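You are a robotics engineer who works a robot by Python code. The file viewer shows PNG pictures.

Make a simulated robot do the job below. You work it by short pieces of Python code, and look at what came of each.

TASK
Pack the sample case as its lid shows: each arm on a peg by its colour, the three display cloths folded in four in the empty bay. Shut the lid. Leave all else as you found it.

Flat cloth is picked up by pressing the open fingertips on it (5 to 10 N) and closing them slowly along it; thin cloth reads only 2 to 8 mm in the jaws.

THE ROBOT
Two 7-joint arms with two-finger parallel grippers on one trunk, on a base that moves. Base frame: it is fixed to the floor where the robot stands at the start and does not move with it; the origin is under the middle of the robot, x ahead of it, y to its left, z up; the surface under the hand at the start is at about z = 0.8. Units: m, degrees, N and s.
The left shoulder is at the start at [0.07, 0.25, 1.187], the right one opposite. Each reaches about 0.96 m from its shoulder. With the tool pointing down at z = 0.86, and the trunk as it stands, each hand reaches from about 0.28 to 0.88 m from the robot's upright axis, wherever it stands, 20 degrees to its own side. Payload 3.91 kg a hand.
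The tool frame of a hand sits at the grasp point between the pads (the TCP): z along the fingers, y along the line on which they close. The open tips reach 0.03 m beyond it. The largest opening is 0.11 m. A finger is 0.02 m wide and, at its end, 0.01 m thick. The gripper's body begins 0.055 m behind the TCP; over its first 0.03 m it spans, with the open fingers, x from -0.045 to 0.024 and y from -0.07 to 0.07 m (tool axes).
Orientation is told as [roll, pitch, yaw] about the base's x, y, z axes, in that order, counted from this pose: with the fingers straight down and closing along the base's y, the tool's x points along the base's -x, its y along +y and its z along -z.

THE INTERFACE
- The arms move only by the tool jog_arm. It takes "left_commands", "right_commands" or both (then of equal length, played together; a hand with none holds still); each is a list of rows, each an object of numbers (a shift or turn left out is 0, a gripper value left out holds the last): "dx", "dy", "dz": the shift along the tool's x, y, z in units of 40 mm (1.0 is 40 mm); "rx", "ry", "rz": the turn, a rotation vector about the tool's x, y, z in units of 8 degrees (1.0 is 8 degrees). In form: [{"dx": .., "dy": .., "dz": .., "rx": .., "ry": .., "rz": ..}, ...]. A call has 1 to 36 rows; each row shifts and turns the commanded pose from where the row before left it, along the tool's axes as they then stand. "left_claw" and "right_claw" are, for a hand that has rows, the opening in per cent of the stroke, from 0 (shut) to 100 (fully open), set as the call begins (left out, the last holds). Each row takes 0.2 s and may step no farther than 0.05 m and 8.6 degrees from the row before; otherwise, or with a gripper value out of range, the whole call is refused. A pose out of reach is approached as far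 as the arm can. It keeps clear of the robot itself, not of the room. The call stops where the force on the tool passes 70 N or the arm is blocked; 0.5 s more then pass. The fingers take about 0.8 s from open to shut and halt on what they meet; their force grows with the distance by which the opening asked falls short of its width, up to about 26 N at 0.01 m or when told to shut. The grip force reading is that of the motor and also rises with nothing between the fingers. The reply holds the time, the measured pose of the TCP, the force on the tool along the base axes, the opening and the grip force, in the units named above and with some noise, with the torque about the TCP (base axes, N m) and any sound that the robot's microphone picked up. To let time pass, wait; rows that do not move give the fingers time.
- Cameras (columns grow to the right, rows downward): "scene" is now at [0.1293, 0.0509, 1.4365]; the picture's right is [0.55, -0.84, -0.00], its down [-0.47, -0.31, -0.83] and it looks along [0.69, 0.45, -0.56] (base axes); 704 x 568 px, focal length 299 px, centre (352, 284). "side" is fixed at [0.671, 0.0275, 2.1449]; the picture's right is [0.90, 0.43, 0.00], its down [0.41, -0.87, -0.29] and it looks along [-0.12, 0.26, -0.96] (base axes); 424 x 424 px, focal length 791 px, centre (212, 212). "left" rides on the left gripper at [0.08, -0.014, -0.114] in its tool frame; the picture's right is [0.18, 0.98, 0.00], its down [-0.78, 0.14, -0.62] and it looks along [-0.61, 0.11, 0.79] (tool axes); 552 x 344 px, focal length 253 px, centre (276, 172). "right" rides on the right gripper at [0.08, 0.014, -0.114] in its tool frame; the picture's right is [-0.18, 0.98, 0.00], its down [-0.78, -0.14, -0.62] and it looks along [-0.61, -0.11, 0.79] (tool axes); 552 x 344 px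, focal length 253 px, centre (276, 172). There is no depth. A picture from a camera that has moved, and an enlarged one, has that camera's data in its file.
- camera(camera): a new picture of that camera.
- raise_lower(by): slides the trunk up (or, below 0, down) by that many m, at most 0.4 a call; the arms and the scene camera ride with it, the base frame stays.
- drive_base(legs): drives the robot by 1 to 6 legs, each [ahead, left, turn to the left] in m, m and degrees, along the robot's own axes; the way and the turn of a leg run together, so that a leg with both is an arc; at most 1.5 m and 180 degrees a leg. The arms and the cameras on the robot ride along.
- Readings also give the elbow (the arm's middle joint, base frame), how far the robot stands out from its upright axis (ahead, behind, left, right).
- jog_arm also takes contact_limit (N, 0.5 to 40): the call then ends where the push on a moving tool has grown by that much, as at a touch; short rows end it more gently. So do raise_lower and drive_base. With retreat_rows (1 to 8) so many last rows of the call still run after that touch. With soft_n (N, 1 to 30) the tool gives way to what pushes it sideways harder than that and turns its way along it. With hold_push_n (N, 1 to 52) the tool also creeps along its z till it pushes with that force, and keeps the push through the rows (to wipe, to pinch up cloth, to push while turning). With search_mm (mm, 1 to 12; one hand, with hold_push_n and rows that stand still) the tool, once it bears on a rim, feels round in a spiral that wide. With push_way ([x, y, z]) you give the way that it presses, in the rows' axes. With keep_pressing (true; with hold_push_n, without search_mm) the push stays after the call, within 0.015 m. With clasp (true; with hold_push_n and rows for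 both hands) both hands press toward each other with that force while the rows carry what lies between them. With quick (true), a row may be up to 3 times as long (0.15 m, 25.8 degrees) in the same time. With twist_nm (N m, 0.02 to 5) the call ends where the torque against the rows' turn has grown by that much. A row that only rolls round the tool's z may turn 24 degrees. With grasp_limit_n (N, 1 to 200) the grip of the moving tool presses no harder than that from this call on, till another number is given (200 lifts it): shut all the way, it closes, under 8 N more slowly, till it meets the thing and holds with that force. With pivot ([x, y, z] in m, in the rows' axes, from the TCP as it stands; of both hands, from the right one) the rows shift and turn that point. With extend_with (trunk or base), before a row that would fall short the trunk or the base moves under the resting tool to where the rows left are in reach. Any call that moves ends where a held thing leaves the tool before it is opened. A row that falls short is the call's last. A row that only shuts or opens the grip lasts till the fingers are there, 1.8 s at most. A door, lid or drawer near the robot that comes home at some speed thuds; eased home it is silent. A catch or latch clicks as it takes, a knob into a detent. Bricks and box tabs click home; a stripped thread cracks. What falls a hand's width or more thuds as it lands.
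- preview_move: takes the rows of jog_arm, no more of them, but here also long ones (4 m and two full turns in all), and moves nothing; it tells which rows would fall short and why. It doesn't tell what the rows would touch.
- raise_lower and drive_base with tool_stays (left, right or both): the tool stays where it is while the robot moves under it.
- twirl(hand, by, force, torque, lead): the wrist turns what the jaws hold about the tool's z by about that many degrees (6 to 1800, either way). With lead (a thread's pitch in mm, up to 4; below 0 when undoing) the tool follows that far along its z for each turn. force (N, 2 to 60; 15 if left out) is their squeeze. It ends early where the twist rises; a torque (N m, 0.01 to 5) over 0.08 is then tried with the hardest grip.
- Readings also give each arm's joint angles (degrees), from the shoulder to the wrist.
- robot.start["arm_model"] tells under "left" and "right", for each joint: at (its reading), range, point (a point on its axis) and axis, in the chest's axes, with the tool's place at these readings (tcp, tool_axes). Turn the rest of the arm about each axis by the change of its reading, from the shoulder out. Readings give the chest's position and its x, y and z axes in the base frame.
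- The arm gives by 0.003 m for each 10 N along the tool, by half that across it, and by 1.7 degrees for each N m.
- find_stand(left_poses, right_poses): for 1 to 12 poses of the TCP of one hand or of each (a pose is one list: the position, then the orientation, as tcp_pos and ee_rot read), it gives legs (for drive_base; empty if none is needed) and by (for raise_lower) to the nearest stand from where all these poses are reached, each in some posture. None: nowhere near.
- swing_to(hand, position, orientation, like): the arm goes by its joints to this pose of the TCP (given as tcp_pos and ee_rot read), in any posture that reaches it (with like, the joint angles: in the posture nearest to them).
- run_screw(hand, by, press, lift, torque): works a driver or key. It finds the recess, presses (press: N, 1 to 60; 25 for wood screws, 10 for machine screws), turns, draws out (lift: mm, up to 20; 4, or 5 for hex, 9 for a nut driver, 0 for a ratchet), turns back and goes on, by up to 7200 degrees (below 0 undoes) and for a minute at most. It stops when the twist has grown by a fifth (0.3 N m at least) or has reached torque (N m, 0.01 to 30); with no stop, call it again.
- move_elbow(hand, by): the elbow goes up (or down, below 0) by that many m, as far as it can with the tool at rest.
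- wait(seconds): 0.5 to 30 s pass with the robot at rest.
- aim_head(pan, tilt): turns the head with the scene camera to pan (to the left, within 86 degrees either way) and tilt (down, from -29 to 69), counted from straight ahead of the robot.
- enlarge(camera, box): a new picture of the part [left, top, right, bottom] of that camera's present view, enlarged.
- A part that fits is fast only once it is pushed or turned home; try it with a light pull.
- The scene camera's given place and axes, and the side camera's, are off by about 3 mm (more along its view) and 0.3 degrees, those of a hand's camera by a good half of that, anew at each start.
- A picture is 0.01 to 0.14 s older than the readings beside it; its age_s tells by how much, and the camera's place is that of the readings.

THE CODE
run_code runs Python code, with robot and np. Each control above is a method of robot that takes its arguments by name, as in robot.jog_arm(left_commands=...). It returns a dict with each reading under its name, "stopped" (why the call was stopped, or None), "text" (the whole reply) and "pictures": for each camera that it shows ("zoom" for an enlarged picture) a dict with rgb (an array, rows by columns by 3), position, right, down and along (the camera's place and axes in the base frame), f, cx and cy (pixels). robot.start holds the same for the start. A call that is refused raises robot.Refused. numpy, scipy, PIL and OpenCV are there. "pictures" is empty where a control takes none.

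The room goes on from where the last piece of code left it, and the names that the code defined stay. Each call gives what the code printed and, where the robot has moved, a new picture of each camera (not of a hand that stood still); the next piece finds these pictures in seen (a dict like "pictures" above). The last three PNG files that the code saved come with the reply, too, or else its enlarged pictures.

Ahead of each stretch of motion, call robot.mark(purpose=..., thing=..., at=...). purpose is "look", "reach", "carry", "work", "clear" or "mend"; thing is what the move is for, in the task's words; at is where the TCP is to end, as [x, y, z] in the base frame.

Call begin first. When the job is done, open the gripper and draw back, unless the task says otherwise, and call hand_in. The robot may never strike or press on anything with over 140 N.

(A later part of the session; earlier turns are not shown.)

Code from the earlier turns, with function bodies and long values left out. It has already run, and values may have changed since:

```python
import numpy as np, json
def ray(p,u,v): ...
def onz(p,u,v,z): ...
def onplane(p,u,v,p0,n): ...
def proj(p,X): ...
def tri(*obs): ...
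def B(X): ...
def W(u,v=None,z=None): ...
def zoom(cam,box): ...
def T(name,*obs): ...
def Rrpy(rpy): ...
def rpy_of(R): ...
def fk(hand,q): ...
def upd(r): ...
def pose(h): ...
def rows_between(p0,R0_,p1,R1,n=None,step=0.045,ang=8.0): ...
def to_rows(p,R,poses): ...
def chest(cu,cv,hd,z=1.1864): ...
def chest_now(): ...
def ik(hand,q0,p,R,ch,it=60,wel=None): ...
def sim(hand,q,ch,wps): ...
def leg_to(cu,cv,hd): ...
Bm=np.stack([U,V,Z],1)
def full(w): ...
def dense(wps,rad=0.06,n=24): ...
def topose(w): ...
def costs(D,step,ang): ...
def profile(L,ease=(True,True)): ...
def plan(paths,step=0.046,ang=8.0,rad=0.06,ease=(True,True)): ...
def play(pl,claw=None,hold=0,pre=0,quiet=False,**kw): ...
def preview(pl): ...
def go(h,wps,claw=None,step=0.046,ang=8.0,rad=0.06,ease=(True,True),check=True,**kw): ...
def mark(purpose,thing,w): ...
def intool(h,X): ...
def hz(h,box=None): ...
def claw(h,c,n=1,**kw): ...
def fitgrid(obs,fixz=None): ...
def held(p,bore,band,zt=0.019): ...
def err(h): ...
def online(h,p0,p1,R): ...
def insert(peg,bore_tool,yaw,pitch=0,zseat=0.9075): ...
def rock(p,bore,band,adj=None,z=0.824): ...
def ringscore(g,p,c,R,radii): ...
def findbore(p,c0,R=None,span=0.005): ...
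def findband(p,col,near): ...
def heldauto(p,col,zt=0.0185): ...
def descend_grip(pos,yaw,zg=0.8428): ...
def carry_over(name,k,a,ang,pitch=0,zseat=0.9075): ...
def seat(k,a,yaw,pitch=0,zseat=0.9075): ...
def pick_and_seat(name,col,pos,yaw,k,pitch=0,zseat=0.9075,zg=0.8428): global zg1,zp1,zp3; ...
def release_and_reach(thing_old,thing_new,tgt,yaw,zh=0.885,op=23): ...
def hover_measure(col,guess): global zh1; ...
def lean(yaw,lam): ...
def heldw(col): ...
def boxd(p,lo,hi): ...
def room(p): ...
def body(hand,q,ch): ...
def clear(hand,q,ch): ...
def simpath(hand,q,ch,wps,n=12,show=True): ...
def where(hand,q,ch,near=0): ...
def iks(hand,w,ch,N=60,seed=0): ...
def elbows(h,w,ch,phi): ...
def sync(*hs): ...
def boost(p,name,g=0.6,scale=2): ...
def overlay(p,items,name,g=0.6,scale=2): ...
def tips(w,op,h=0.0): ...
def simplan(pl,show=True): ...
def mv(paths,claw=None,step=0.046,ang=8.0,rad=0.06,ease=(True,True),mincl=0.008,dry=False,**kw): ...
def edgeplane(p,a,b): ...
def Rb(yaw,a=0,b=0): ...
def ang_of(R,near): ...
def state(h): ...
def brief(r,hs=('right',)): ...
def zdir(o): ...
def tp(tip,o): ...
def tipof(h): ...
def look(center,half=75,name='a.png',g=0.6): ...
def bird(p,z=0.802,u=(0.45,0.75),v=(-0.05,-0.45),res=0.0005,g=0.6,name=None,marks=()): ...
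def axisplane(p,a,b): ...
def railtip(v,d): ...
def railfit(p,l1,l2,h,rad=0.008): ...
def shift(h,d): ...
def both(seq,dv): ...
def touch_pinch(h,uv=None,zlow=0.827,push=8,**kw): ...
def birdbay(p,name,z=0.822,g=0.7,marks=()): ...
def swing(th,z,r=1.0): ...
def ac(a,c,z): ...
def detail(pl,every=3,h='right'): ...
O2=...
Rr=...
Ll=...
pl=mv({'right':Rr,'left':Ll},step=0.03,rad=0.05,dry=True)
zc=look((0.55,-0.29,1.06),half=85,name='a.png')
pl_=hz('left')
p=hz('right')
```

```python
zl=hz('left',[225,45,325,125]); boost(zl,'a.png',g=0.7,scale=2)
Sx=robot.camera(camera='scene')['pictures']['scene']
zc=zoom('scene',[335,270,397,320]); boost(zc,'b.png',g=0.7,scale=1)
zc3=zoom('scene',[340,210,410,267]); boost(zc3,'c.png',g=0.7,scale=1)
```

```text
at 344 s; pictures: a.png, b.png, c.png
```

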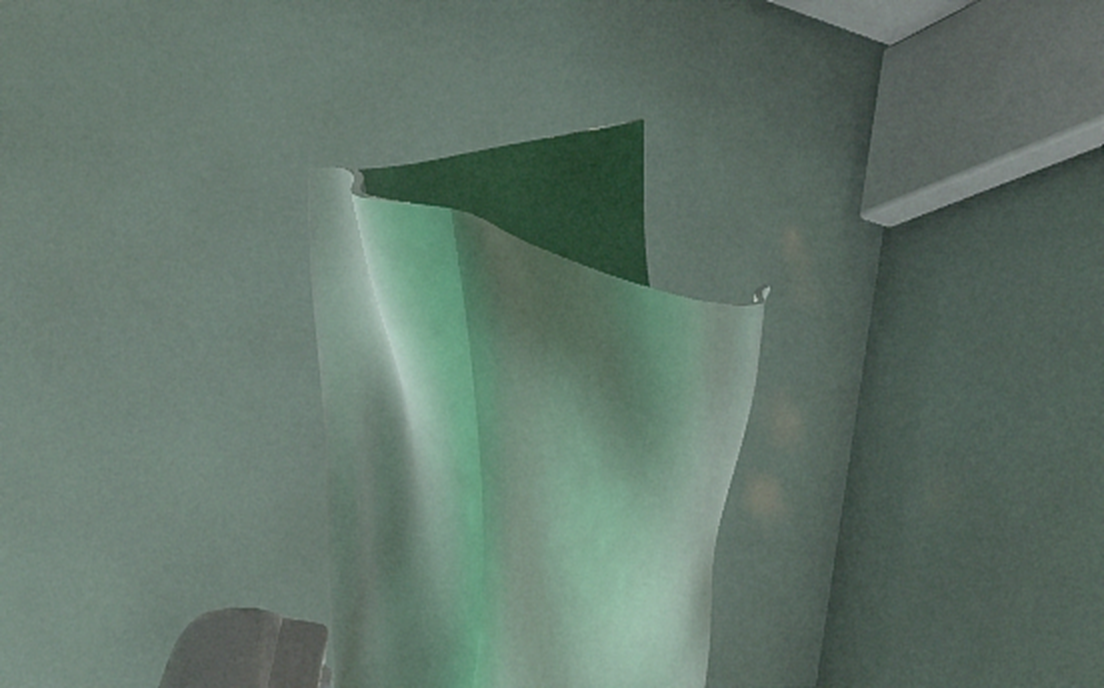

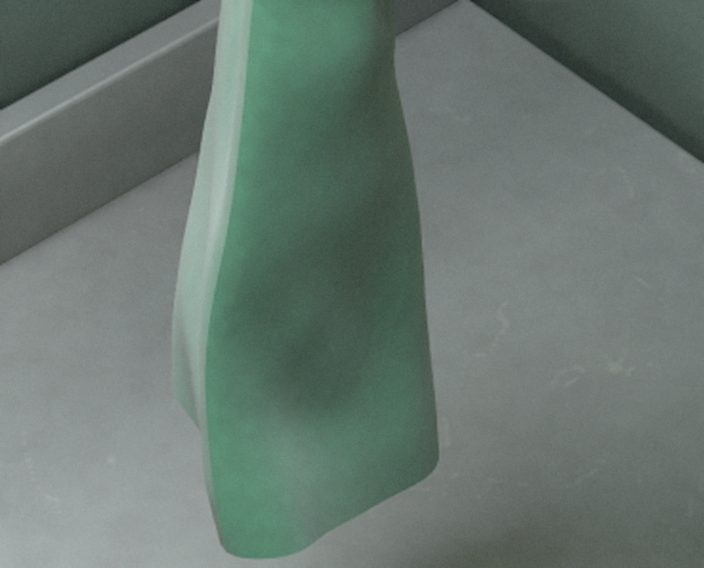

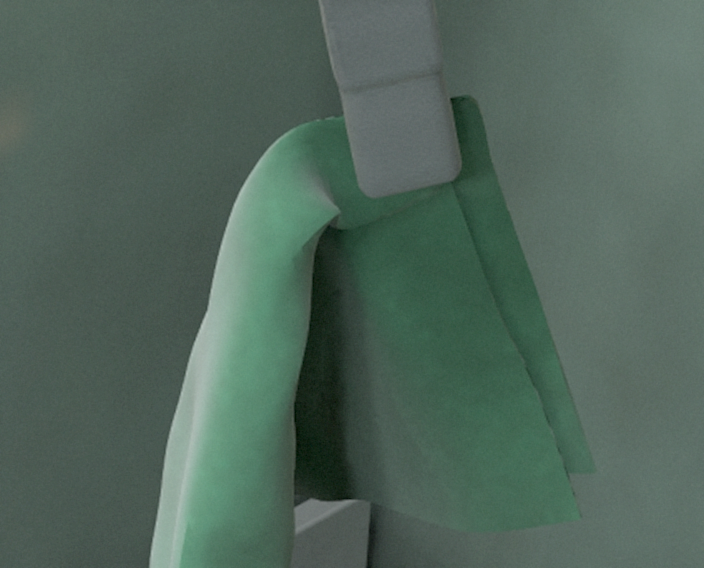

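```python
A=T('apex',(zl,355/2,194/2),(zc,224,550))
Bq=T('round',(zl,312/2,172/2),(zc,438,462))
Cq=T('nearend',(zl,763/2,305/2),(zc,175,392))
T('apex2',(zl,330/2,170/2),(zc,300,552))
G=W(*tipof('right'))
for X in (A,Bq,Cq): print('to grip',np.linalg.norm(X-G))
print('A-B',np.linalg.norm(A-Bq),'A-C',np.linalg.norm(A-Cq))
for nm,(x,y),ref in (('c1',(643,120),Bq),('c2',(769,288),Cq)):
    o_,d_=ray(zl,x/2,y/2); d_=d_/np.linalg.norm(d_)
    for t in np.arange(0.24,0.42,0.02):
        X=o_+t*d_; print(nm,round(t,2),B(X).round(3),'to grip %.3f'%np.linalg.norm(X-G),'to ref %.3f'%np.linalg.norm(X-ref), proj(zc,X).round())
print(B(np.array(zl['position'])))
```

```text
apex [ 0.5625 -0.1118  0.9848] [ 0.5158 -0.2509  0.9848] [0.0075 0.0075]
round [ 0.5901 -0.1749  0.9602] [ 0.5264 -0.3189  0.9602] [0.0026 0.0026]
nearend [ 0.6324 -0.1265  0.9696] [ 0.5796 -0.2828  0.9696] [0.0023 0.0023]
apex2 [ 0.566  -0.1289  0.9759] [ 0.5148 -0.2683  0.9759] [0.0042 0.0042]
to grip 0.22290839429320178
to grip 0.2292651657260038
to grip 0.2275216225961337
A-B 0.07308205467056308 A-C 0.07294268979599992
c1 0.24 [ 0.523 -0.206  0.98 ] to grip 0.247 to ref 0.115 [[ 55. 681.]]
c1 0.26 [ 0.531 -0.223  0.974] to grip 0.243 to ref 0.097 [[ 96. 636.]]
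c1 0.28 [ 0.539 -0.24   0.967] to grip 0.241 to ref 0.080 [[136. 593.]]
c1 0.3 [ 0.547 -0.257  0.961] to grip 0.241 to ref 0.065 [[174. 552.]]
c1 0.32 [ 0.555 -0.275  0.954] to grip 0.242 to ref 0.053 [[210. 513.]]
c1 0.34 [ 0.563 -0.292  0.947] to grip 0.245 to ref 0.047 [[244. 476.]]
c1 0.36 [ 0.571 -0.309  0.941] to grip 0.250 to ref 0.050 [[277. 440.]]
c1 0.38 [ 0.579 -0.326  0.934] to grip 0.256 to ref 0.059 [[309. 406.]]
c1 0.4 [ 0.587 -0.343  0.928] to grip 0.263 to ref 0.073 [[339. 373.]]
c2 0.24 [ 0.539 -0.203  0.994] to grip 0.237 to ref 0.093 [[ -7. 601.]]
c2 0.26 [ 0.548 -0.22   0.988] to grip 0.232 to ref 0.073 [[ 31. 551.]]
c2 0.28 [ 0.557 -0.237  0.983] to grip 0.229 to ref 0.053 [[ 67. 504.]]
c2 0.3 [ 0.566 -0.254  0.977] to grip 0.228 to ref 0.033 [[102. 458.]]
c2 0.32 [ 0.576 -0.27   0.972] to grip 0.228 to ref 0.013 [[135. 415.]]
c2 0.34 [ 0.585 -0.287  0.966] to grip 0.230 to ref 0.008 [[167. 374.]]
c2 0.36 [ 0.594 -0.304  0.961] to grip 0.234 to ref 0.027 [[197. 334.]]
c2 0.38 [ 0.603 -0.321  0.955] to grip 0.240 to ref 0.047 [[226. 297.]]
c2 0.4 [ 0.613 -0.338  0.95 ] to grip 0.247 to ref 0.067 [[254. 260.]]
[ 0.4283 -0.0002  1.059 ]
at 344 s; pictures: none, as the robot has not moved
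```

```python
def ori(az,pitch,yaw0=None):
    "tool z at azimuth az, pitch below level; closing level; camera below"
    zt=np.array([np.cos(np.radians(az))*np.cos(np.radians(pitch)),np.sin(np.radians(az))*np.cos(np.radians(pitch)),-np.sin(np.radians(pitch))])
    yt=np.array([-np.sin(np.radians(az)),np.cos(np.radians(az)),0]);xt=np.cross(yt,zt)
    return tuple(ang_of(Bm@np.stack([xt,yt,zt],1),az if yaw0 is None else yaw0))
oL=ori(-56,25);print(oL,zdir(oL))
Ap=np.array([0.519,-0.256,0.997]);zd=zdir(oL)
Lp=[tp(Ap-0.045*zd,oL)]
pl=mv({'left':Lp},step=0.02,dry=True);detail(pl,2,'left')
```

```text
(np.float64(-56.0), np.float64(-53.887442216077716), np.float64(-36.34753872559854)) [ 0.5068 -0.7514 -0.4226]
sim left n 6 q [ 69.  17. -99. 116.   1. -74.  87.] err 0.000 limit 17 elb [0.61 0.24 1.14] (0.052, 'lid', 'elbow')
0 [ 0.49  -0.134  1.062] [-69. -54. -22.] [ 78.  31. -99. 127.  16. -60.  77.] arms 0.214 body motor {}
2 [ 0.486 -0.165  1.047] [-63. -54. -29.] [ 74.  24. -99. 123.   9. -68.  82.] arms 0.207 body motor {}
4 [ 0.482 -0.194  1.032] [-57. -54. -35.] [ 70.  18. -99. 118.   2. -73.  86.] arms 0.205 body motor {}
5 [ 0.481 -0.2    1.029] [-56. -54. -36.] [ 69.  17. -99. 116.   1. -74.  87.] arms 0.206 body motor {}
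at 344 s; pictures: scene, side
```

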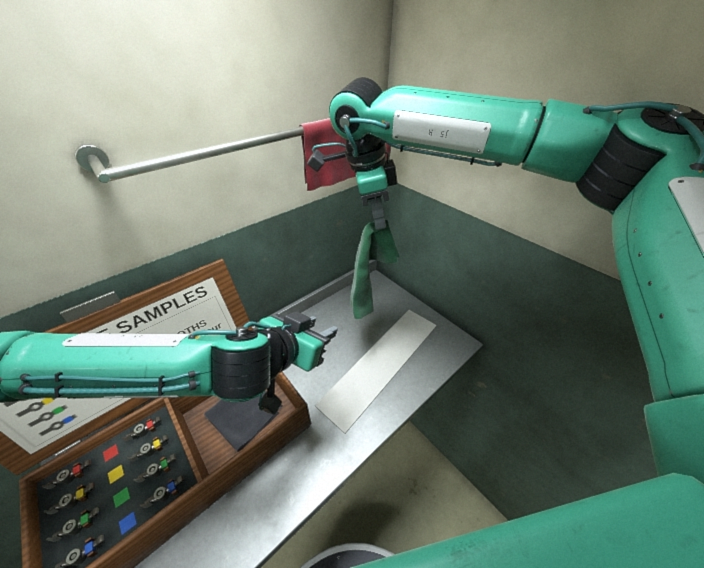

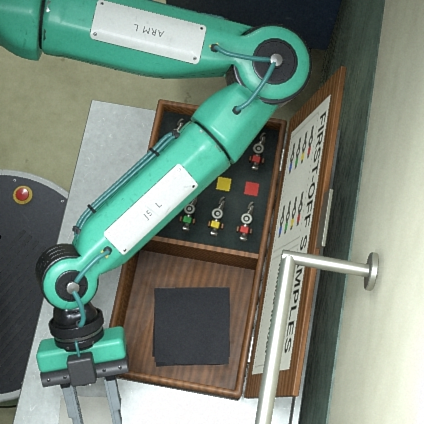

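```python
zl0=hz('left',[225,45,325,125]); boost(zl0,'a.png',g=0.7,scale=2)
mark('mend','green display cloth',Lp[0])
r=mv({'left':Lp},claw={'left':46},step=0.02,hold=1)
pl_=hz('left'); boost(pl_,'b.png',g=0.7,scale=2)
zc=zoom('scene',[325,265,397,323]); boost(zc,'c.png',g=0.7,scale=1)
```

```text
sim left n 6 q [ 69.  17. -99. 116.   1. -74.  87.] err 0.000 limit 17 elb [0.61 0.24 1.14] (0.052, 'lid', 'elbow')
left rows 7 err mm [ 0.   0.1 -1. ] rot err [-0.1  0.2  0.1]
t 345.9 stopped None
left uvz [ 0.481  -0.1996  1.0277] ang [-56.  -53.6 -36.4] F [-1.4  0.2 -1. ] w 0.0505 gf 0.1 q [69.5, 16.9, -98.8, 116.8, 0.7, -74.6, 86.8] elb [0.607 0.238 1.143]
at 346 s; pictures: scene, left, side, a.png, b.png, c.png
```

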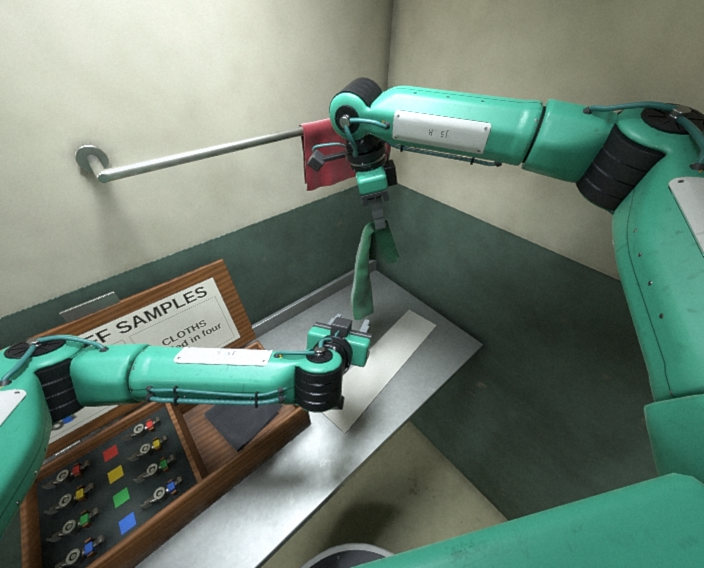

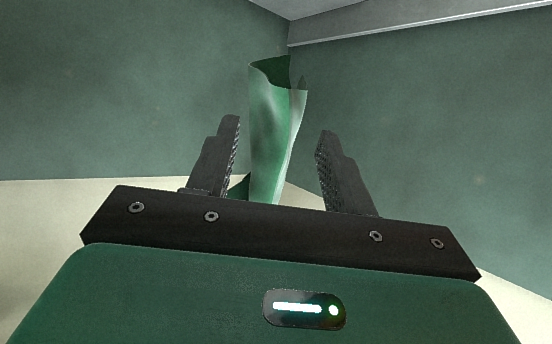

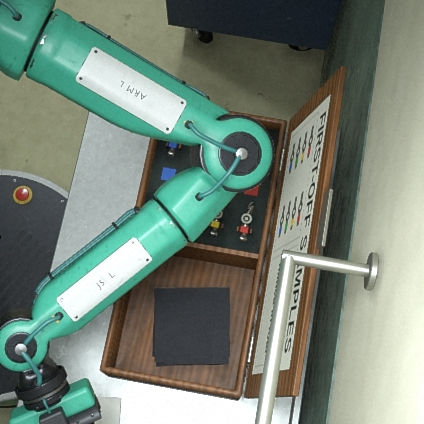

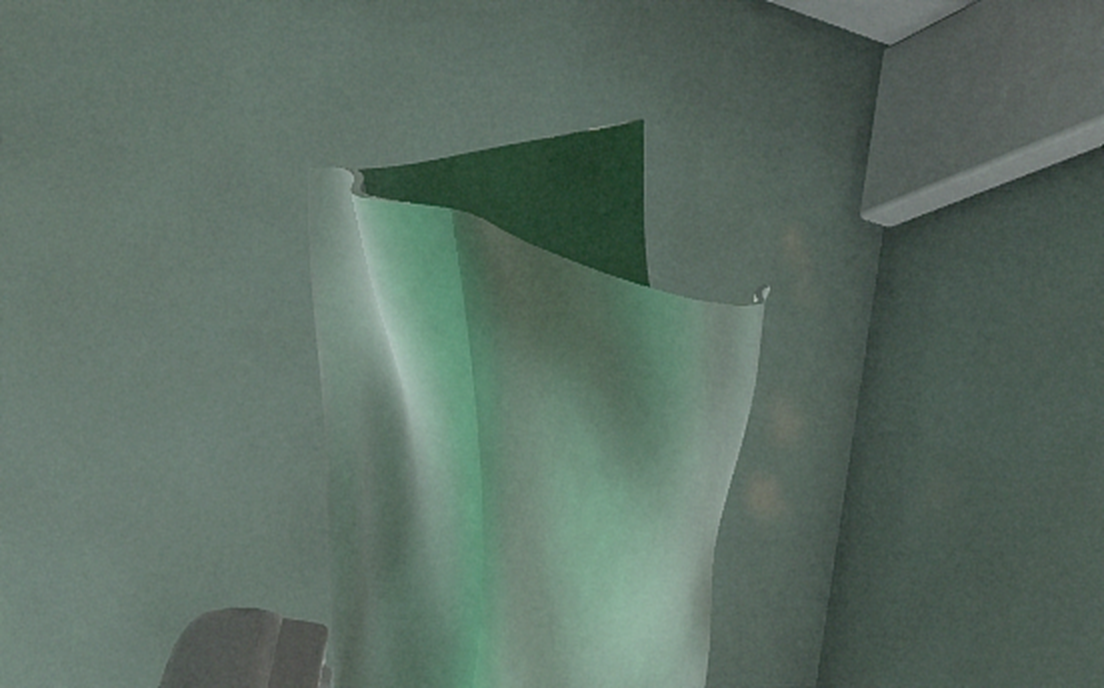

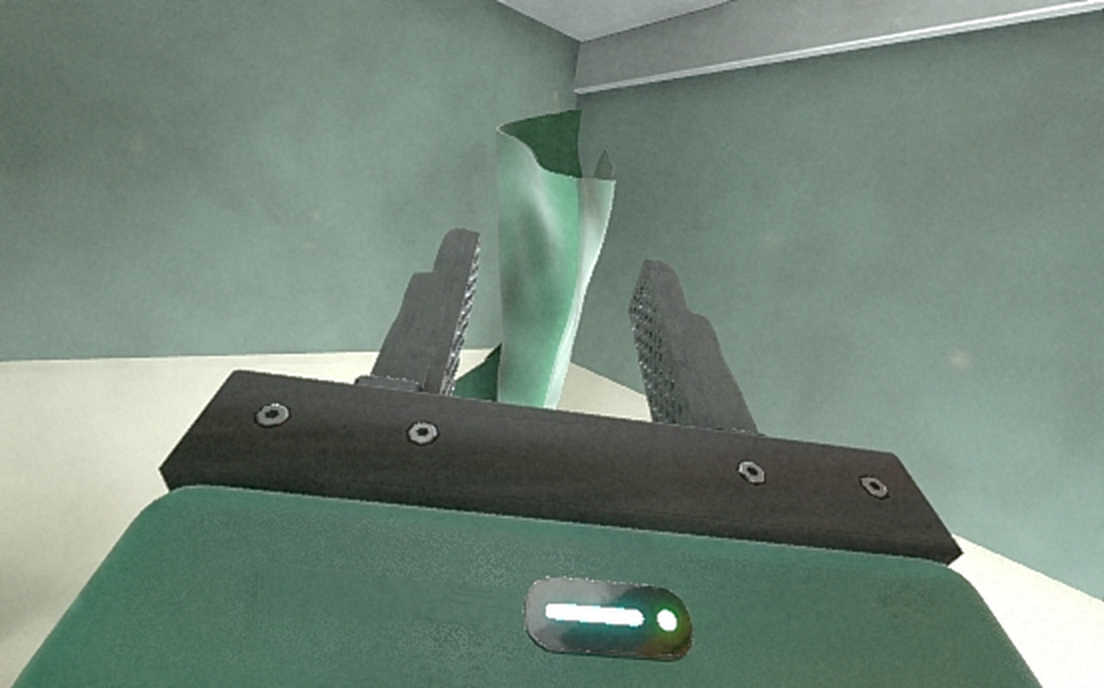

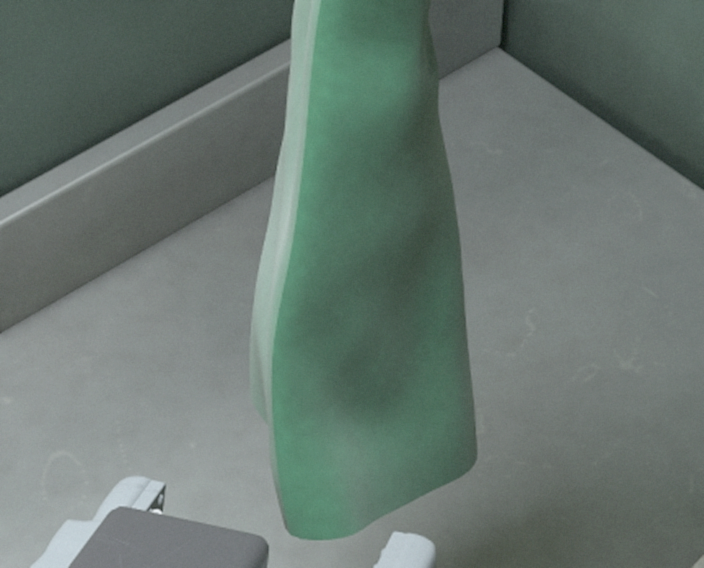

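```python
zl1=hz('left',[230,40,326,100]); boost(zl1,'a.png',g=0.7,scale=2)
print(zl1['rgb'].shape, zl0['rgb'].shape)
```

```text
(344, 552, 3) (344, 552, 3)
at 346 s; pictures: a.png
```

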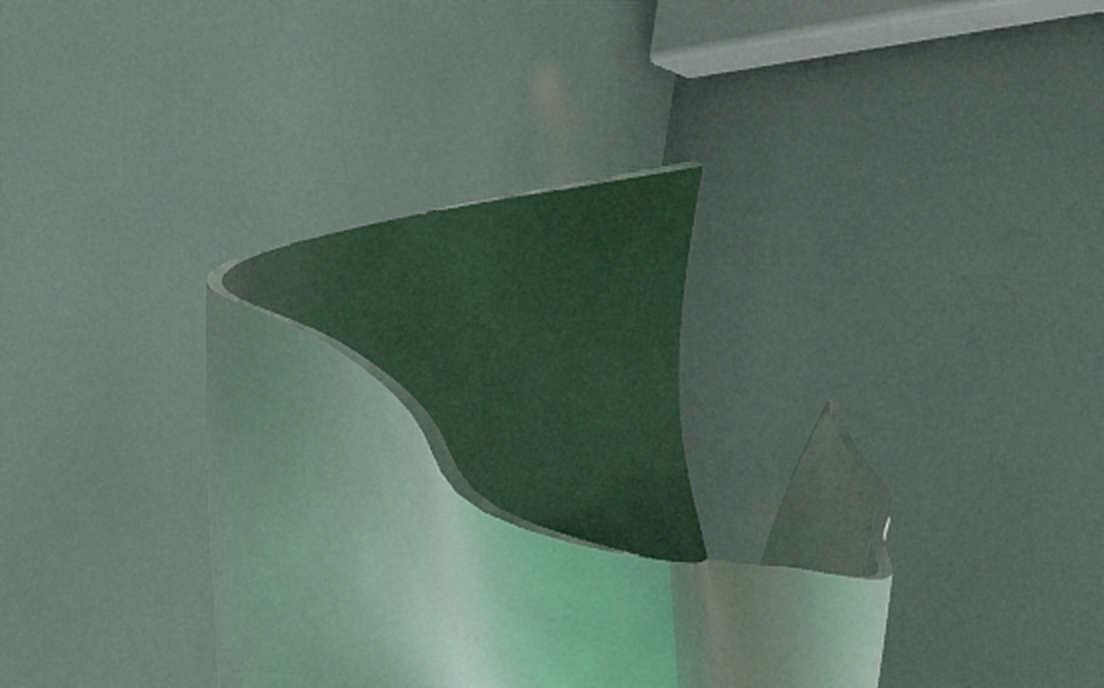

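```python
c1=T('c1',(zl0,643/2,120/2),(zl1,702/2,165/2))
c2=T('c2',(zl0,769/2,287/2),(zl1,829/2,402/2))
cr=T('crease',(zl0,455/2,210/2),(zl1,672/2,562/2))
cv1=np.array([(702,165),(560,188),(430,211),(300,241),(235,264),(216,281),(235,298),(320,334),(390,381),(430,430),(455,483),(490,512),(560,537),(672,561),(770,566),(870,577),(886,570),(885,540),(887,510),(860,455),(829,402)])/2
cv0=np.array([(643,120),(560,135),(460,155),(360,170),(325,168),(315,172),(335,170),(352,172),(359,182),(358,194),(400,203),(455,210),(480,218),(540,250),(650,287),(720,303),(758,305),(762,296),(769,287)])/2
cvs=np.array([(252,402),(265,425),(273,490),(282,525),(298,539),(340,539),(375,518),(430,492),(470,472),(477,455)],float)
def d2poly(P,C):
    a=C[:-1][None];b=C[1:][None];p_=P[:,None];t=np.clip(((p_-a)*(b-a)).sum(2)/((b-a)**2).sum(2),0,1);return np.linalg.norm(p_-(a+t[...,None]*(b-a)),axis=2).min(1)
from scipy.optimize import least_squares
rays=[ray(zl1,*q) for q in cv1];O=np.array([r_[0] for r_ in rays]);Dn=np.array([r_[1]/np.linalg.norm(r_[1]) for r_ in rays])
t1=np.linalg.norm(c1-O[0]);t2=np.linalg.norm(c2-O[0]);tc=np.linalg.norm(cr-O[0]);print(t1,tc,t2)
t0=np.interp(np.arange(21),[0,5,13,16,20],[t1,t1-0.03,tc,tc+0.04,t2])
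def res(t):
    X=O+t[:,None]*Dn
    e=[d2poly(proj(zl0,X),cv0)/2,[(t[0]-t1)/0.002,(t[13]-tc)/0.002,(t[-1]-t2)/0.004],(np.linalg.norm(X-G,axis=1)-0.232)/0.012,np.diff(t,2)/0.012]
    e.append(d2poly(proj(zc,X[6:14]),cvs)/25)
    return np.concatenate(e)
f=least_squares(res,t0);X=O+f.x[:,None]*Dn;sL=np.r_[0,np.cumsum(np.linalg.norm(np.diff(X,axis=0),axis=1))]
P,R=pose('left')
for k in range(21): print(k,B(X[k]).round(3),'s %.3f'%sL[k],'tool',(R.T@(X[k]-P)).round(3),'dG %.3f'%np.linalg.norm(X[k]-G),proj(zc,X[k]).round(),round(float(d2poly(proj(zl0,X[k]),cv0)[0]),1))
```

```text
c1 [ 0.6396 -0.1648  0.9361] [ 0.5769 -0.3217  0.9361] [0.0001 0.0001]
c2 [ 0.6783 -0.1713  0.9495] [ 0.6126 -0.3378  0.9495] [0.0003 0.0003]
crease [ 0.5671 -0.1095  0.9809] [ 0.5208 -0.2498  0.9809] [0.0007 0.0007]
0.30109233919199085 0.2036769271058313 0.33354571536462546
0 [ 0.577 -0.321  0.936] s 0.000 tool [0.017 0.011 0.179] dG 0.254 [[355. 407.]] 0.4
1 [ 0.563 -0.325  0.942] s 0.015 tool [ 0.014 -0.002  0.172] dG 0.247 [[399. 414.]] 0.1
2 [ 0.551 -0.328  0.946] s 0.028 tool [ 0.011 -0.014  0.167] dG 0.242 [[438. 421.]] 0.4
3 [ 0.538 -0.327  0.952] s 0.043 tool [ 0.009 -0.025  0.156] dG 0.236 [[472. 436.]] 0.1
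4 [ 0.528 -0.322  0.957] s 0.055 tool [ 0.01  -0.03   0.146] dG 0.232 [[483. 454.]] 0.4
5 [ 0.524 -0.318  0.96 ] s 0.062 tool [ 0.01  -0.031  0.139] dG 0.230 [[483. 465.]] 1.5
6 [ 0.522 -0.311  0.962] s 0.068 tool [ 0.01  -0.029  0.133] dG 0.229 [[471. 475.]] 1.7
7 [ 0.527 -0.306  0.964] s 0.076 tool [ 0.01  -0.022  0.13 ] dG 0.227 [[442. 470.]] 0.6
8 [ 0.526 -0.293  0.968] s 0.089 tool [ 0.01  -0.016  0.119] dG 0.225 [[409. 485.]] 0.6
9 [ 0.518 -0.276  0.973] s 0.109 tool [ 0.014 -0.012  0.099] dG 0.225 [[379. 524.]] 0.9
10 [ 0.505 -0.254  0.98 ] s 0.135 tool [ 0.019 -0.011  0.073] dG 0.228 [[349. 582.]] 1.6
11 [ 0.503 -0.247  0.982] s 0.143 tool [ 0.02  -0.009  0.066] dG 0.229 [[333. 596.]] 1.4
12 [ 0.509 -0.248  0.982] s 0.150 tool [ 0.017 -0.004  0.07 ] dG 0.227 [[318. 576.]] 0.1
13 [ 0.519 -0.249  0.982] s 0.160 tool [0.015 0.004 0.076] dG 0.226 [[292. 552.]] 3.6
14 [ 0.539 -0.26   0.979] s 0.183 tool [0.009 0.014 0.096] dG 0.223 [[277. 491.]] 0.7
15 [ 0.558 -0.27   0.976] s 0.204 tool [0.004 0.024 0.114] dG 0.223 [[256. 435.]] 1.2
16 [ 0.567 -0.278  0.974] s 0.217 tool [0.001 0.027 0.125] dG 0.223 [[256. 406.]] 1.0
17 [ 0.578 -0.29   0.969] s 0.234 tool [-0.002  0.03   0.142] dG 0.226 [[264. 372.]] 0.3
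18 [ 0.59  -0.303  0.965] s 0.252 tool [-0.005  0.033  0.16 ] dG 0.230 [[271. 337.]] 0.2
19 [ 0.602 -0.32   0.957] s 0.274 tool [-0.007  0.032  0.181] dG 0.238 [[291. 306.]] 0.1
20 [ 0.613 -0.337  0.949] s 0.296 tool [-0.009  0.032  0.203] dG 0.248 [[314. 276.]] 2.0
at 346 s; pictures: none, as the robot has not moved
```

```python
sync('left')
w=shift('left',(-0.003,0.003,0.067))
mark('mend','green display cloth',w)
r=mv({'left':[w]},step=0.014,hold=1)
pl_=hz('left'); boost(pl_,'b.png',g=0.7,scale=2)
zc=zoom('scene',[325,265,397,323]); boost(zc,'c.png',g=0.7,scale=1)
```

```text
sim left n 7 q [ 69.  14. -99. 104.   1. -65.  87.] err 0.000 limit 29 elb [0.6  0.21 1.14] (0.06, 'lid', 'elbow')
left rows 8 err mm [0.5 0.1 0.8] rot err [-0.  -0.   0.1]
t 347.7 stopped None
left uvz [ 0.5187 -0.2491  1.0027] ang [-56.1 -53.6 -36.4] F [-1.   0.6 -0.4] w 0.0505 gf 0.1 q [69.2, 13.6, -98.4, 104.6, 1.1, -65.7, 86.3] elb [0.599 0.215 1.14 ]
at 348 s; pictures: scene, left, side, b.png, c.png
```

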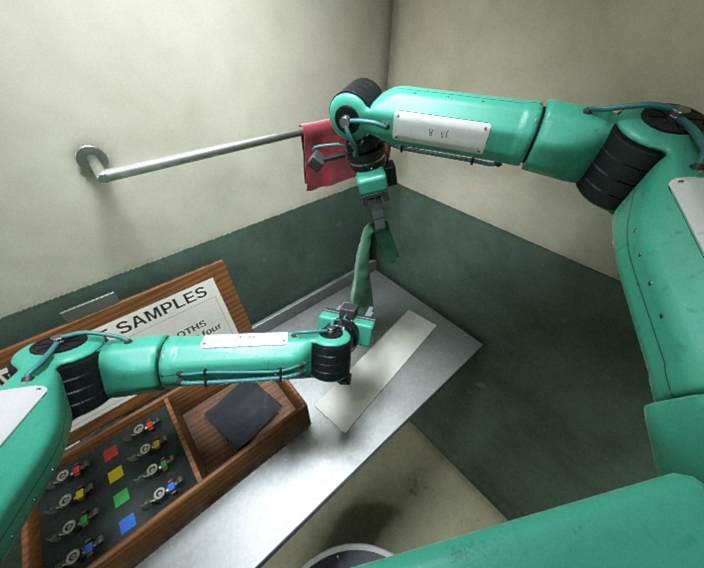

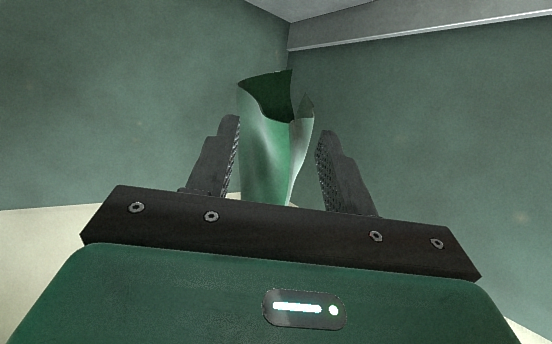

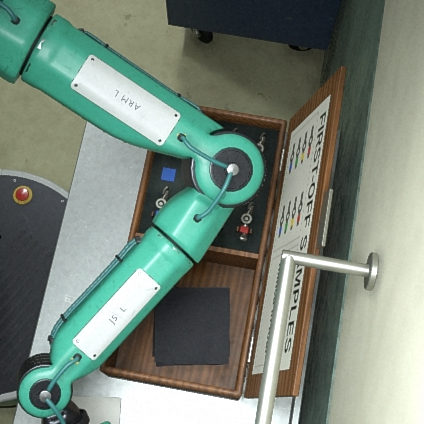

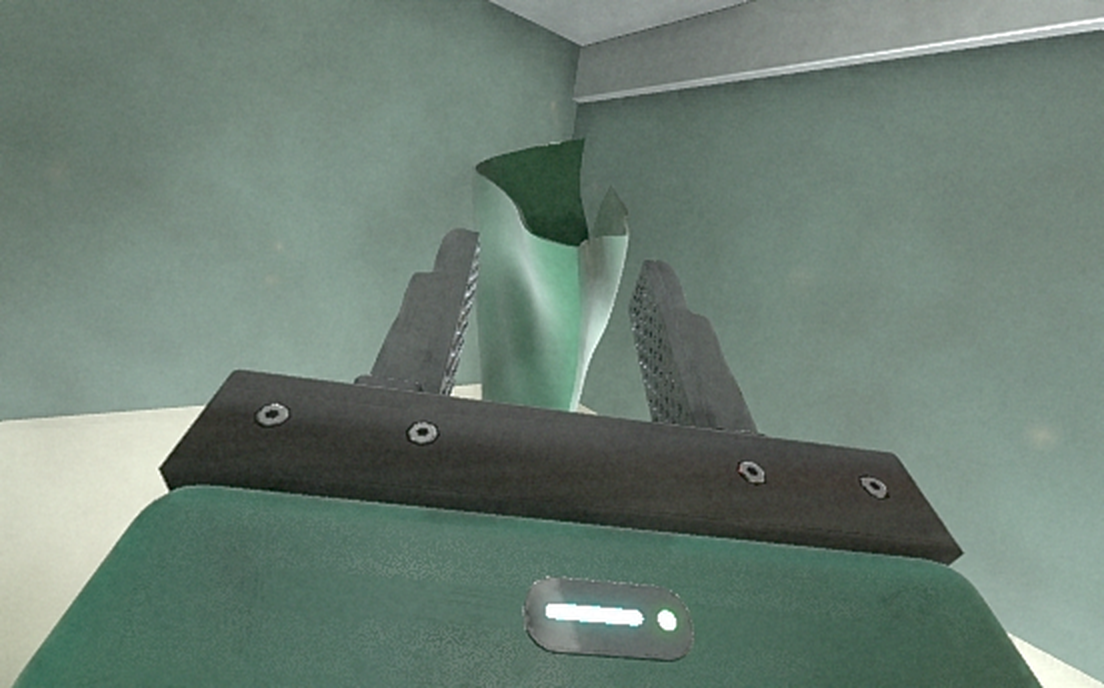

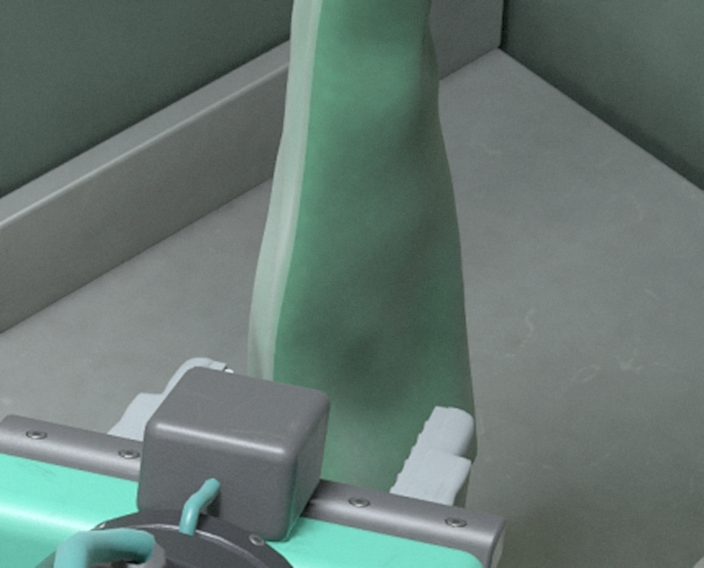

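```python
zl2=hz('left',[232,62,328,142]); boost(zl2,'a.png',g=0.7,scale=2)
P,R=pose('left')
for nm,ob in dict(crease=[(zl0,455/2,210/2),(zl1,672/2,562/2),(pl_,580/2,244/2)],bulge=[(zl0,359/2,195/2),(zl1,470/2,500/2),(pl_,529/2,231/2)],c1=[(zl0,643/2,120/2),(zl1,702/2,165/2),(pl_,585/2,139/2)],c2=[(zl0,769/2,287/2),(zl1,829/2,402/2),(pl_,611/2,186/2)],Cc=[(zl0,760/2,305/2),(zl1,880/2,577/2),(pl_,626/2,236/2)]).items():
    X=T(nm,*ob);print('   tool',(R.T@(X-P)).round(4))
print(proj(pl_,np.array([P+R@np.array([x,0,zz]) for x,zz in ((0.018,0.008),(0.01,0.03),(0,0.008),(-0.01,0.008))]))*2)
```

```text
crease [ 0.5678 -0.1099  0.9804] [ 0.5214 -0.2504  0.9804] [0.0003 0.0011 0.0008]
   tool [0.0191 0.0014 0.0118]
bulge [ 0.5627 -0.1236  0.9785] [ 0.5129 -0.2623  0.9785] [0.0007 0.0008 0.0001]
   tool [ 0.0185 -0.0123  0.0173]
c1 [ 0.6379 -0.1629  0.937 ] [ 0.5757 -0.3194  0.937 ] [0.0002 0.0006 0.0006]
   tool [0.0211 0.0076 0.1096]
c2 [ 0.6761 -0.1693  0.9504] [ 0.611  -0.3353  0.9504] [0.0002 0.0008 0.0006]
   tool [-0.005   0.028   0.1337]
Cc [ 0.6375 -0.1335  0.9717] [ 0.5827 -0.2909  0.9717] [0.0043 0.0024 0.0028]
   tool [-0.0019  0.0295  0.0771]
[[572.7095 255.584 ]
 [565.2907 244.5125]
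 [560.0771 310.3093]
 [553.8388 337.3342]]
at 348 s; pictures: a.png
```

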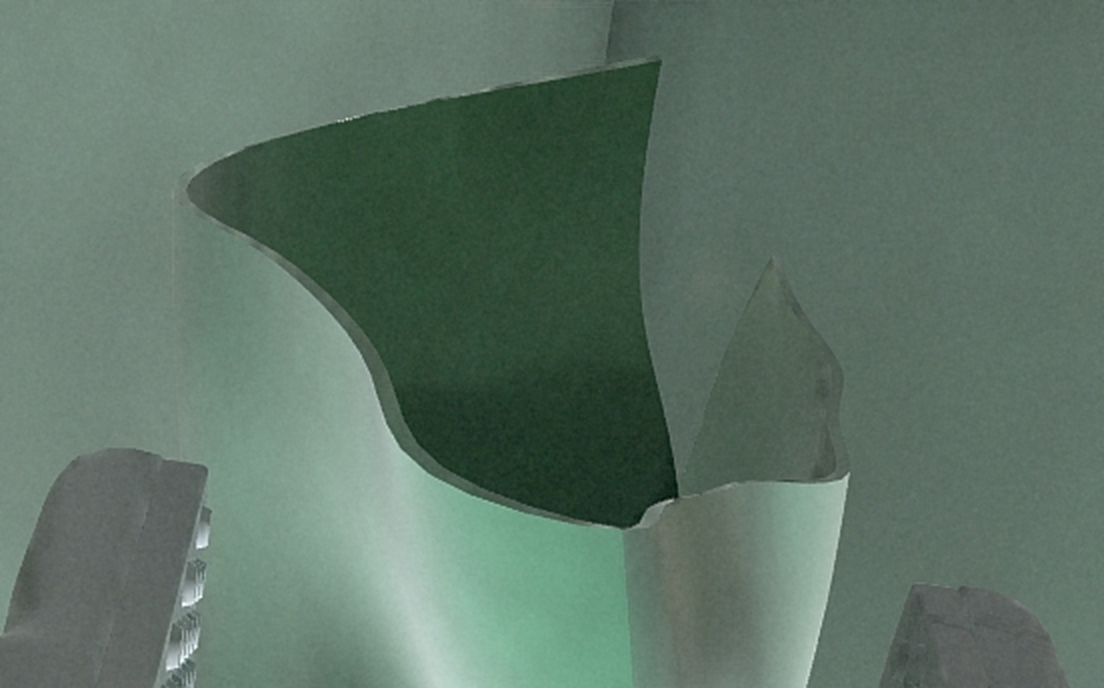

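```python
w=shift('left',(0.001,-0.001,0.003))
r=go('left',[w],step=0.004,ease=(False,False),check=False,quiet=True)
r=claw('left',0,n=2,grasp_limit_n=200)
pl_=hz('left'); boost(pl_,'b.png',g=0.7,scale=2)
zc=look((0.55,-0.29,1.06),half=85,name='a.png')
```

```text
t 349.2 stopped None
left uvz [ 0.5197 -0.2514  1.0008] ang [-56.  -54.1 -36.5] F [-0.8  0.4 -0.6] w 0.0027 gf 25.9 q [68.8, 13.4, -98.3, 104.0, 0.3, -65.3, 86.6] elb [0.598 0.214 1.137]
at 349 s; pictures: scene, left, side, b.png, a.png
```

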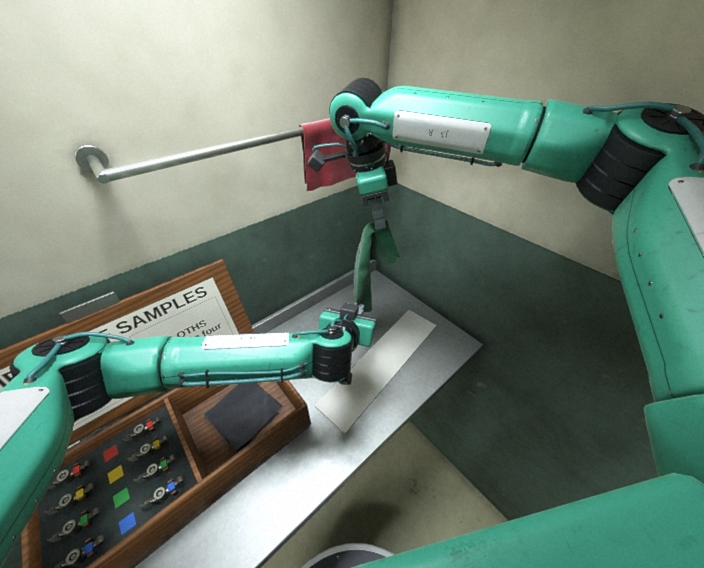

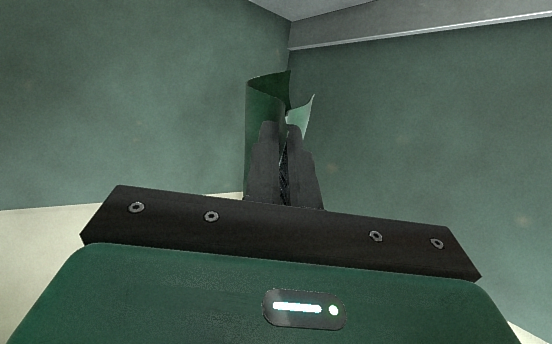

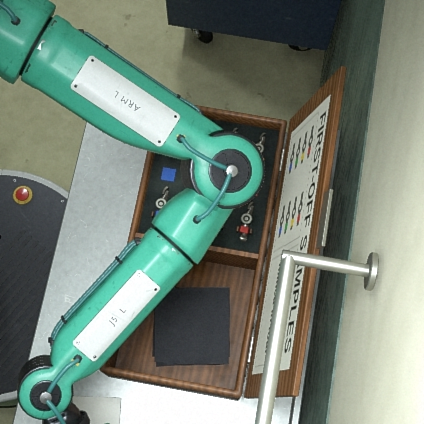

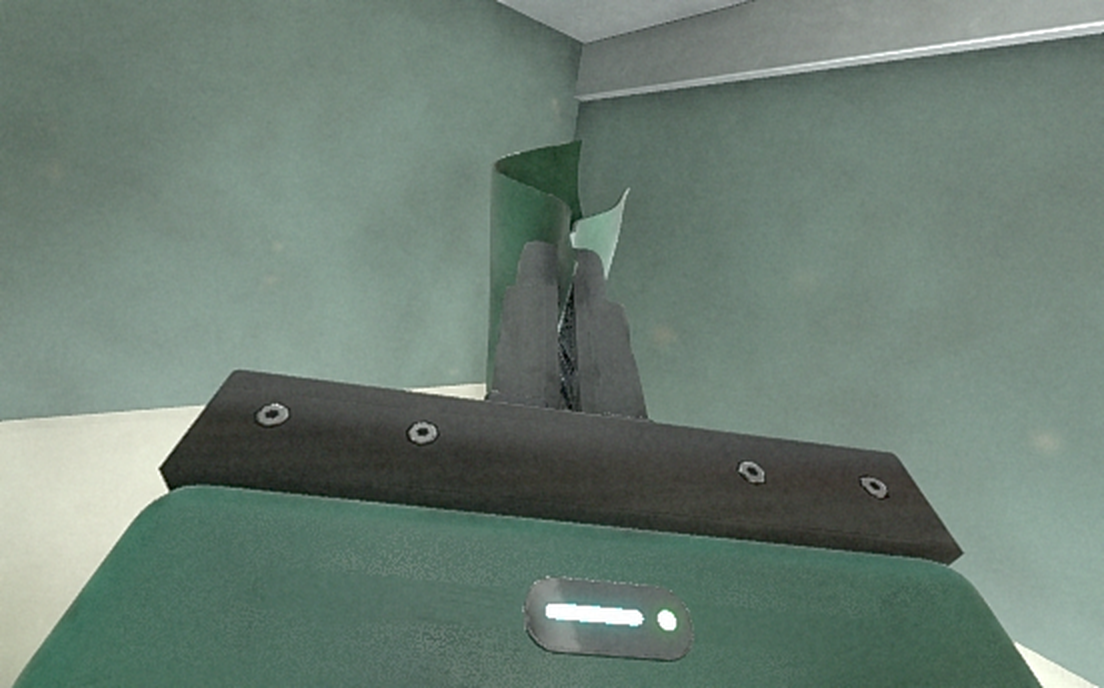

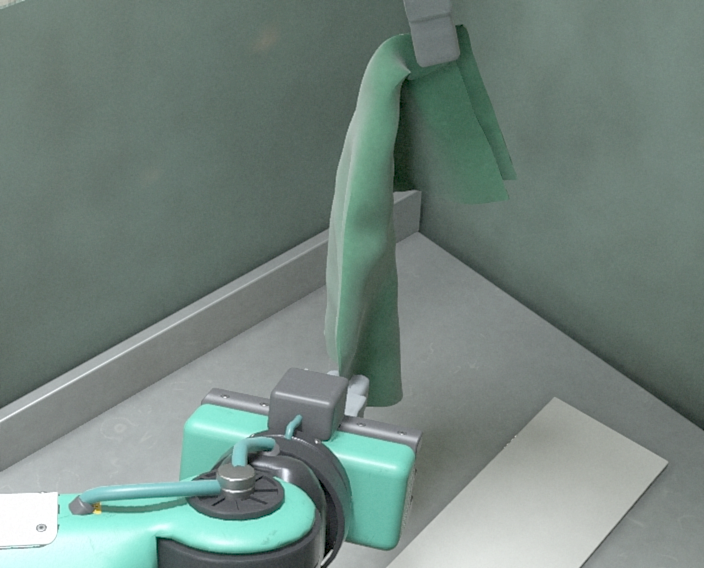

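```python
sync('left','right'); tl,tr=tipof('left'),tipof('right'); print(tl,tr,np.linalg.norm(tl-tr))
def pair(mid,el,az,d):
    e=np.array([np.cos(np.radians(el))*np.cos(np.radians(az)),np.cos(np.radians(el))*np.sin(np.radians(az)),-np.sin(np.radians(el))])
    return np.array(mid)+e*d/2,np.array(mid)-e*d/2
seq=[((0.541,-0.295,1.075),52,97,0.207,ori(-68,42),(-115,-6,4)),((0.545,-0.283,1.055),26,93,0.207,ori(-80,64),(-100,2,0)),((0.55,-0.275,1.03),-3,88,0.209,(-90,0,0),(-90,10,0))]
S1={'left':[],'right':[]}
for mid,el,az,d,ol,orr in seq:
    a_,b_=pair(mid,el,az,d);S1['left'].append(tp(a_,ol));S1['right'].append(tp(b_,orr))
lay=[(0.555,0.93),(0.585,0.895),(0.655,0.835),(0.685,0.811)]
S2={'left':[tp((u+0.004,-0.171,z+0.005*(z>0.82)),(-90,8,0)) for u,z in lay],'right':[tp((u-0.008,-0.379,z+0.002-0.008*(z>0.82)),(-90,10,0)) for u,z in lay]}
pl=mv({k:S1[k]+S2[k] for k in S1},step=0.025,rad=0.04,dry=True);detail(pl,3,'right');detail(pl,3,'left')
print([round(float(np.linalg.norm((a_[:3]+0.03*zdir(a_[3:]))-(b_[:3]+0.03*zdir(b_[3:])))),3) for a_,b_ in zip(pl['left'],pl['right'])])
```

```text
[ 0.535  -0.274   0.9883] [ 0.546  -0.3384  1.1876] 0.20978902566565513
sim left n 22 q [  77.   -1. -113.   42.   96.  -72.  -17.] err 0.000 limit 22 elb [0.57 0.11 1.18] (0.024, 'lid', 'cam')
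sim right n 22 q [  72.    3.  -95.   15.  -79.   73. -109.] err 0.008 limit 4 elb [ 0.34 -0.3   1.15] (0.018, 'rwall', 'elbow')
PREVIEW right hand would fall short: row 22 (row 22: the arm is stretched; short by 0.008 m and 0.0 degrees; the last pose is in reach with the trunk moved by -0.05 m; with extend_with the robot looks for a place from which the rows are in reach)
0 [ 0.549 -0.336  1.212] [-126.  -11.    6.] [107.  29. -98.  83. -83. 102. -30.] arms 0.194 motor body {'red': (0.023, 'cam')}
3 [ 0.551 -0.359  1.174] [-112.   -4.    3.] [102.  33. -97.  82. -83.  96. -48.] arms 0.175 motor body {}
6 [ 0.549 -0.377  1.119] [-99.   3.   0.] [ 96.  37. -95.  82. -82.  88. -65.] arms 0.123 fore cam {'rwall': (0.023, 'elbow')}
9 [ 0.547 -0.384  1.05 ] [-91.   9.   0.] [ 89.  38. -95.  79. -81.  83. -77.] arms 0.077 wrist cam {'rwall': (0.018, 'elbow')}
12 [ 0.548 -0.384  0.976] [-90.  10.   0.] [ 83.  36. -96.  76. -83.  77. -80.] arms 0.059 wrist cam {'rwall': (0.024, 'elbow')}
15 [ 0.584 -0.384  0.913] [-90.  10.   0.] [ 78.  29. -97.  63. -84.  73. -86.] arms 0.054 fore cam {}
18 [ 0.64  -0.384  0.866] [-90.  10.   0.] [ 74.  16. -96.  39. -82.  73. -97.] arms 0.053 fore cam {}
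21 [ 0.677 -0.384  0.843] [-90.  10.   0.] [  72.    3.  -95.   15.  -79.   73. -109.] arms 0.044 fore cam {}
0 [ 0.521 -0.245  1.003] [-58. -53. -33.] [ 70.  15. -98. 105.   5. -63.  84.] arms 0.194 body motor {}
3 [ 0.528 -0.205  1.018] [-70. -40. -16.] [  83.   20. -102.  108.   40.  -54.   64.] arms 0.175 body motor {}
6 [ 0.54  -0.178  1.041] [-81. -22.  -4.] [  95.   19. -105.  101.   78.  -57.   35.] arms 0.123 cam fore {}
9 [ 0.553 -0.172  1.05 ] [-89.  -2.  -0.] [  97.   12. -106.   89.   97.  -74.   15.] arms 0.077 cam wrist {}
12 [ 0.559 -0.174  0.987] [-90.   6.   0.] [  93.    6. -110.   80.   97.  -77.   10.] arms 0.059 cam wrist {}
15 [ 0.596 -0.175  0.925] [-90.   8.   0.] [  87.    4. -113.   70.   96.  -75.    3.] arms 0.054 cam fore {}
18 [ 0.652 -0.175  0.875] [-90.   8.   0.] [  81.    2. -113.   56.   95.  -73.   -7.] arms 0.053 cam fore {}
21 [ 0.689 -0.175  0.841] [-90.   8.   0.] [  77.   -1. -113.   42.   96.  -72.  -17.] arms 0.044 cam fore {'bwall': (0.034, 'body'), 'lid': (0.024, 'cam')}
[0.208, 0.205, 0.203, 0.202, 0.202, 0.201, 0.201, 0.201, 0.203, 0.206, 0.209, 0.209, 0.209, 0.209, 0.209, 0.209, 0.209, 0.209, 0.209, 0.208, 0.208, 0.208]
at 349 s; pictures: scene, side
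```

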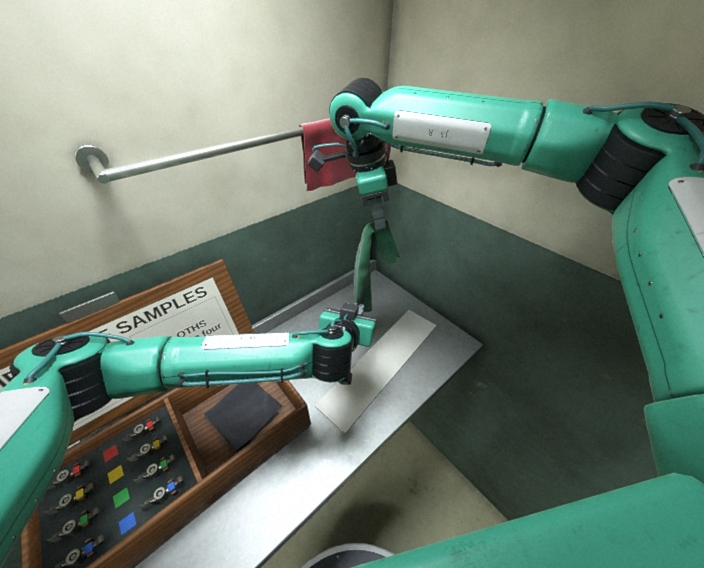

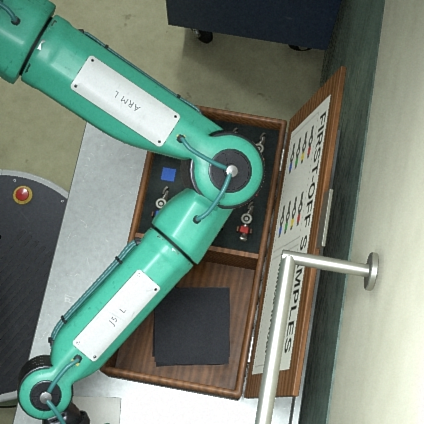

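```python
seq[-1]=((0.55,-0.272,1.0),-3,88,0.209,(-90,3,0),(-90,6,0))
S1={'left':[],'right':[]}
for mid,el,az,d,ol,orr in seq:
    a_,b_=pair(mid,el,az,d);S1['left'].append(tp(a_,ol));S1['right'].append(tp(b_,orr))
mark('mend','green display cloth',S1['right'][-1])
r=mv(S1,step=0.025,rad=0.03,hold=2)
zc=look((0.55,-0.27,0.95),half=70,name='a.png')
pl_=hz('left'); boost(pl_,'b.png',g=0.7,scale=2)
p=hz('right'); boost(p,'c.png',g=0.7,scale=2)
```

```text
sim left n 14 q [  96.   10. -107.   86.   98.  -78.   12.] err 0.000 limit 33 elb [0.61 0.17 1.32] (0.049, 'rail', 'fore')
sim right n 14 q [ 88.  37. -97.  80. -85.  80. -76.] err 0.000 limit 13 elb [ 0.19 -0.47  1.27] (0.02, 'rwall', 'elbow')
left rows 16 err mm [-0.7 -0.5  0.1] rot err [ 0.3  0.2 -0. ]
right rows 16 err mm [-0.2  0.4 -0.4] rot err [-0.1 -0.   0.2]
t 352.8 stopped None
left uvz [ 0.5529 -0.1698  1.0355] ang [-90.    3.2   0.3] F [-0.7  0.4 -0.3] w 0.0027 gf 26.3 q [95.7, 9.7, -105.4, 86.1, 97.5, -79.0, 13.1] elb [0.612 0.178 1.315]
right uvz [ 0.5462 -0.379   1.024 ] ang [-90.2   6.   -0.1] F [ 0.3 -0.1  0.2] w 0.0034 gf 25.5 q [88.3, 37.8, -96.9, 81.5, -84.5, 80.1, -75.2] elb [ 0.183 -0.474  1.269]
at 353 s; pictures: scene, right, left, side, a.png, b.png, c.png
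```

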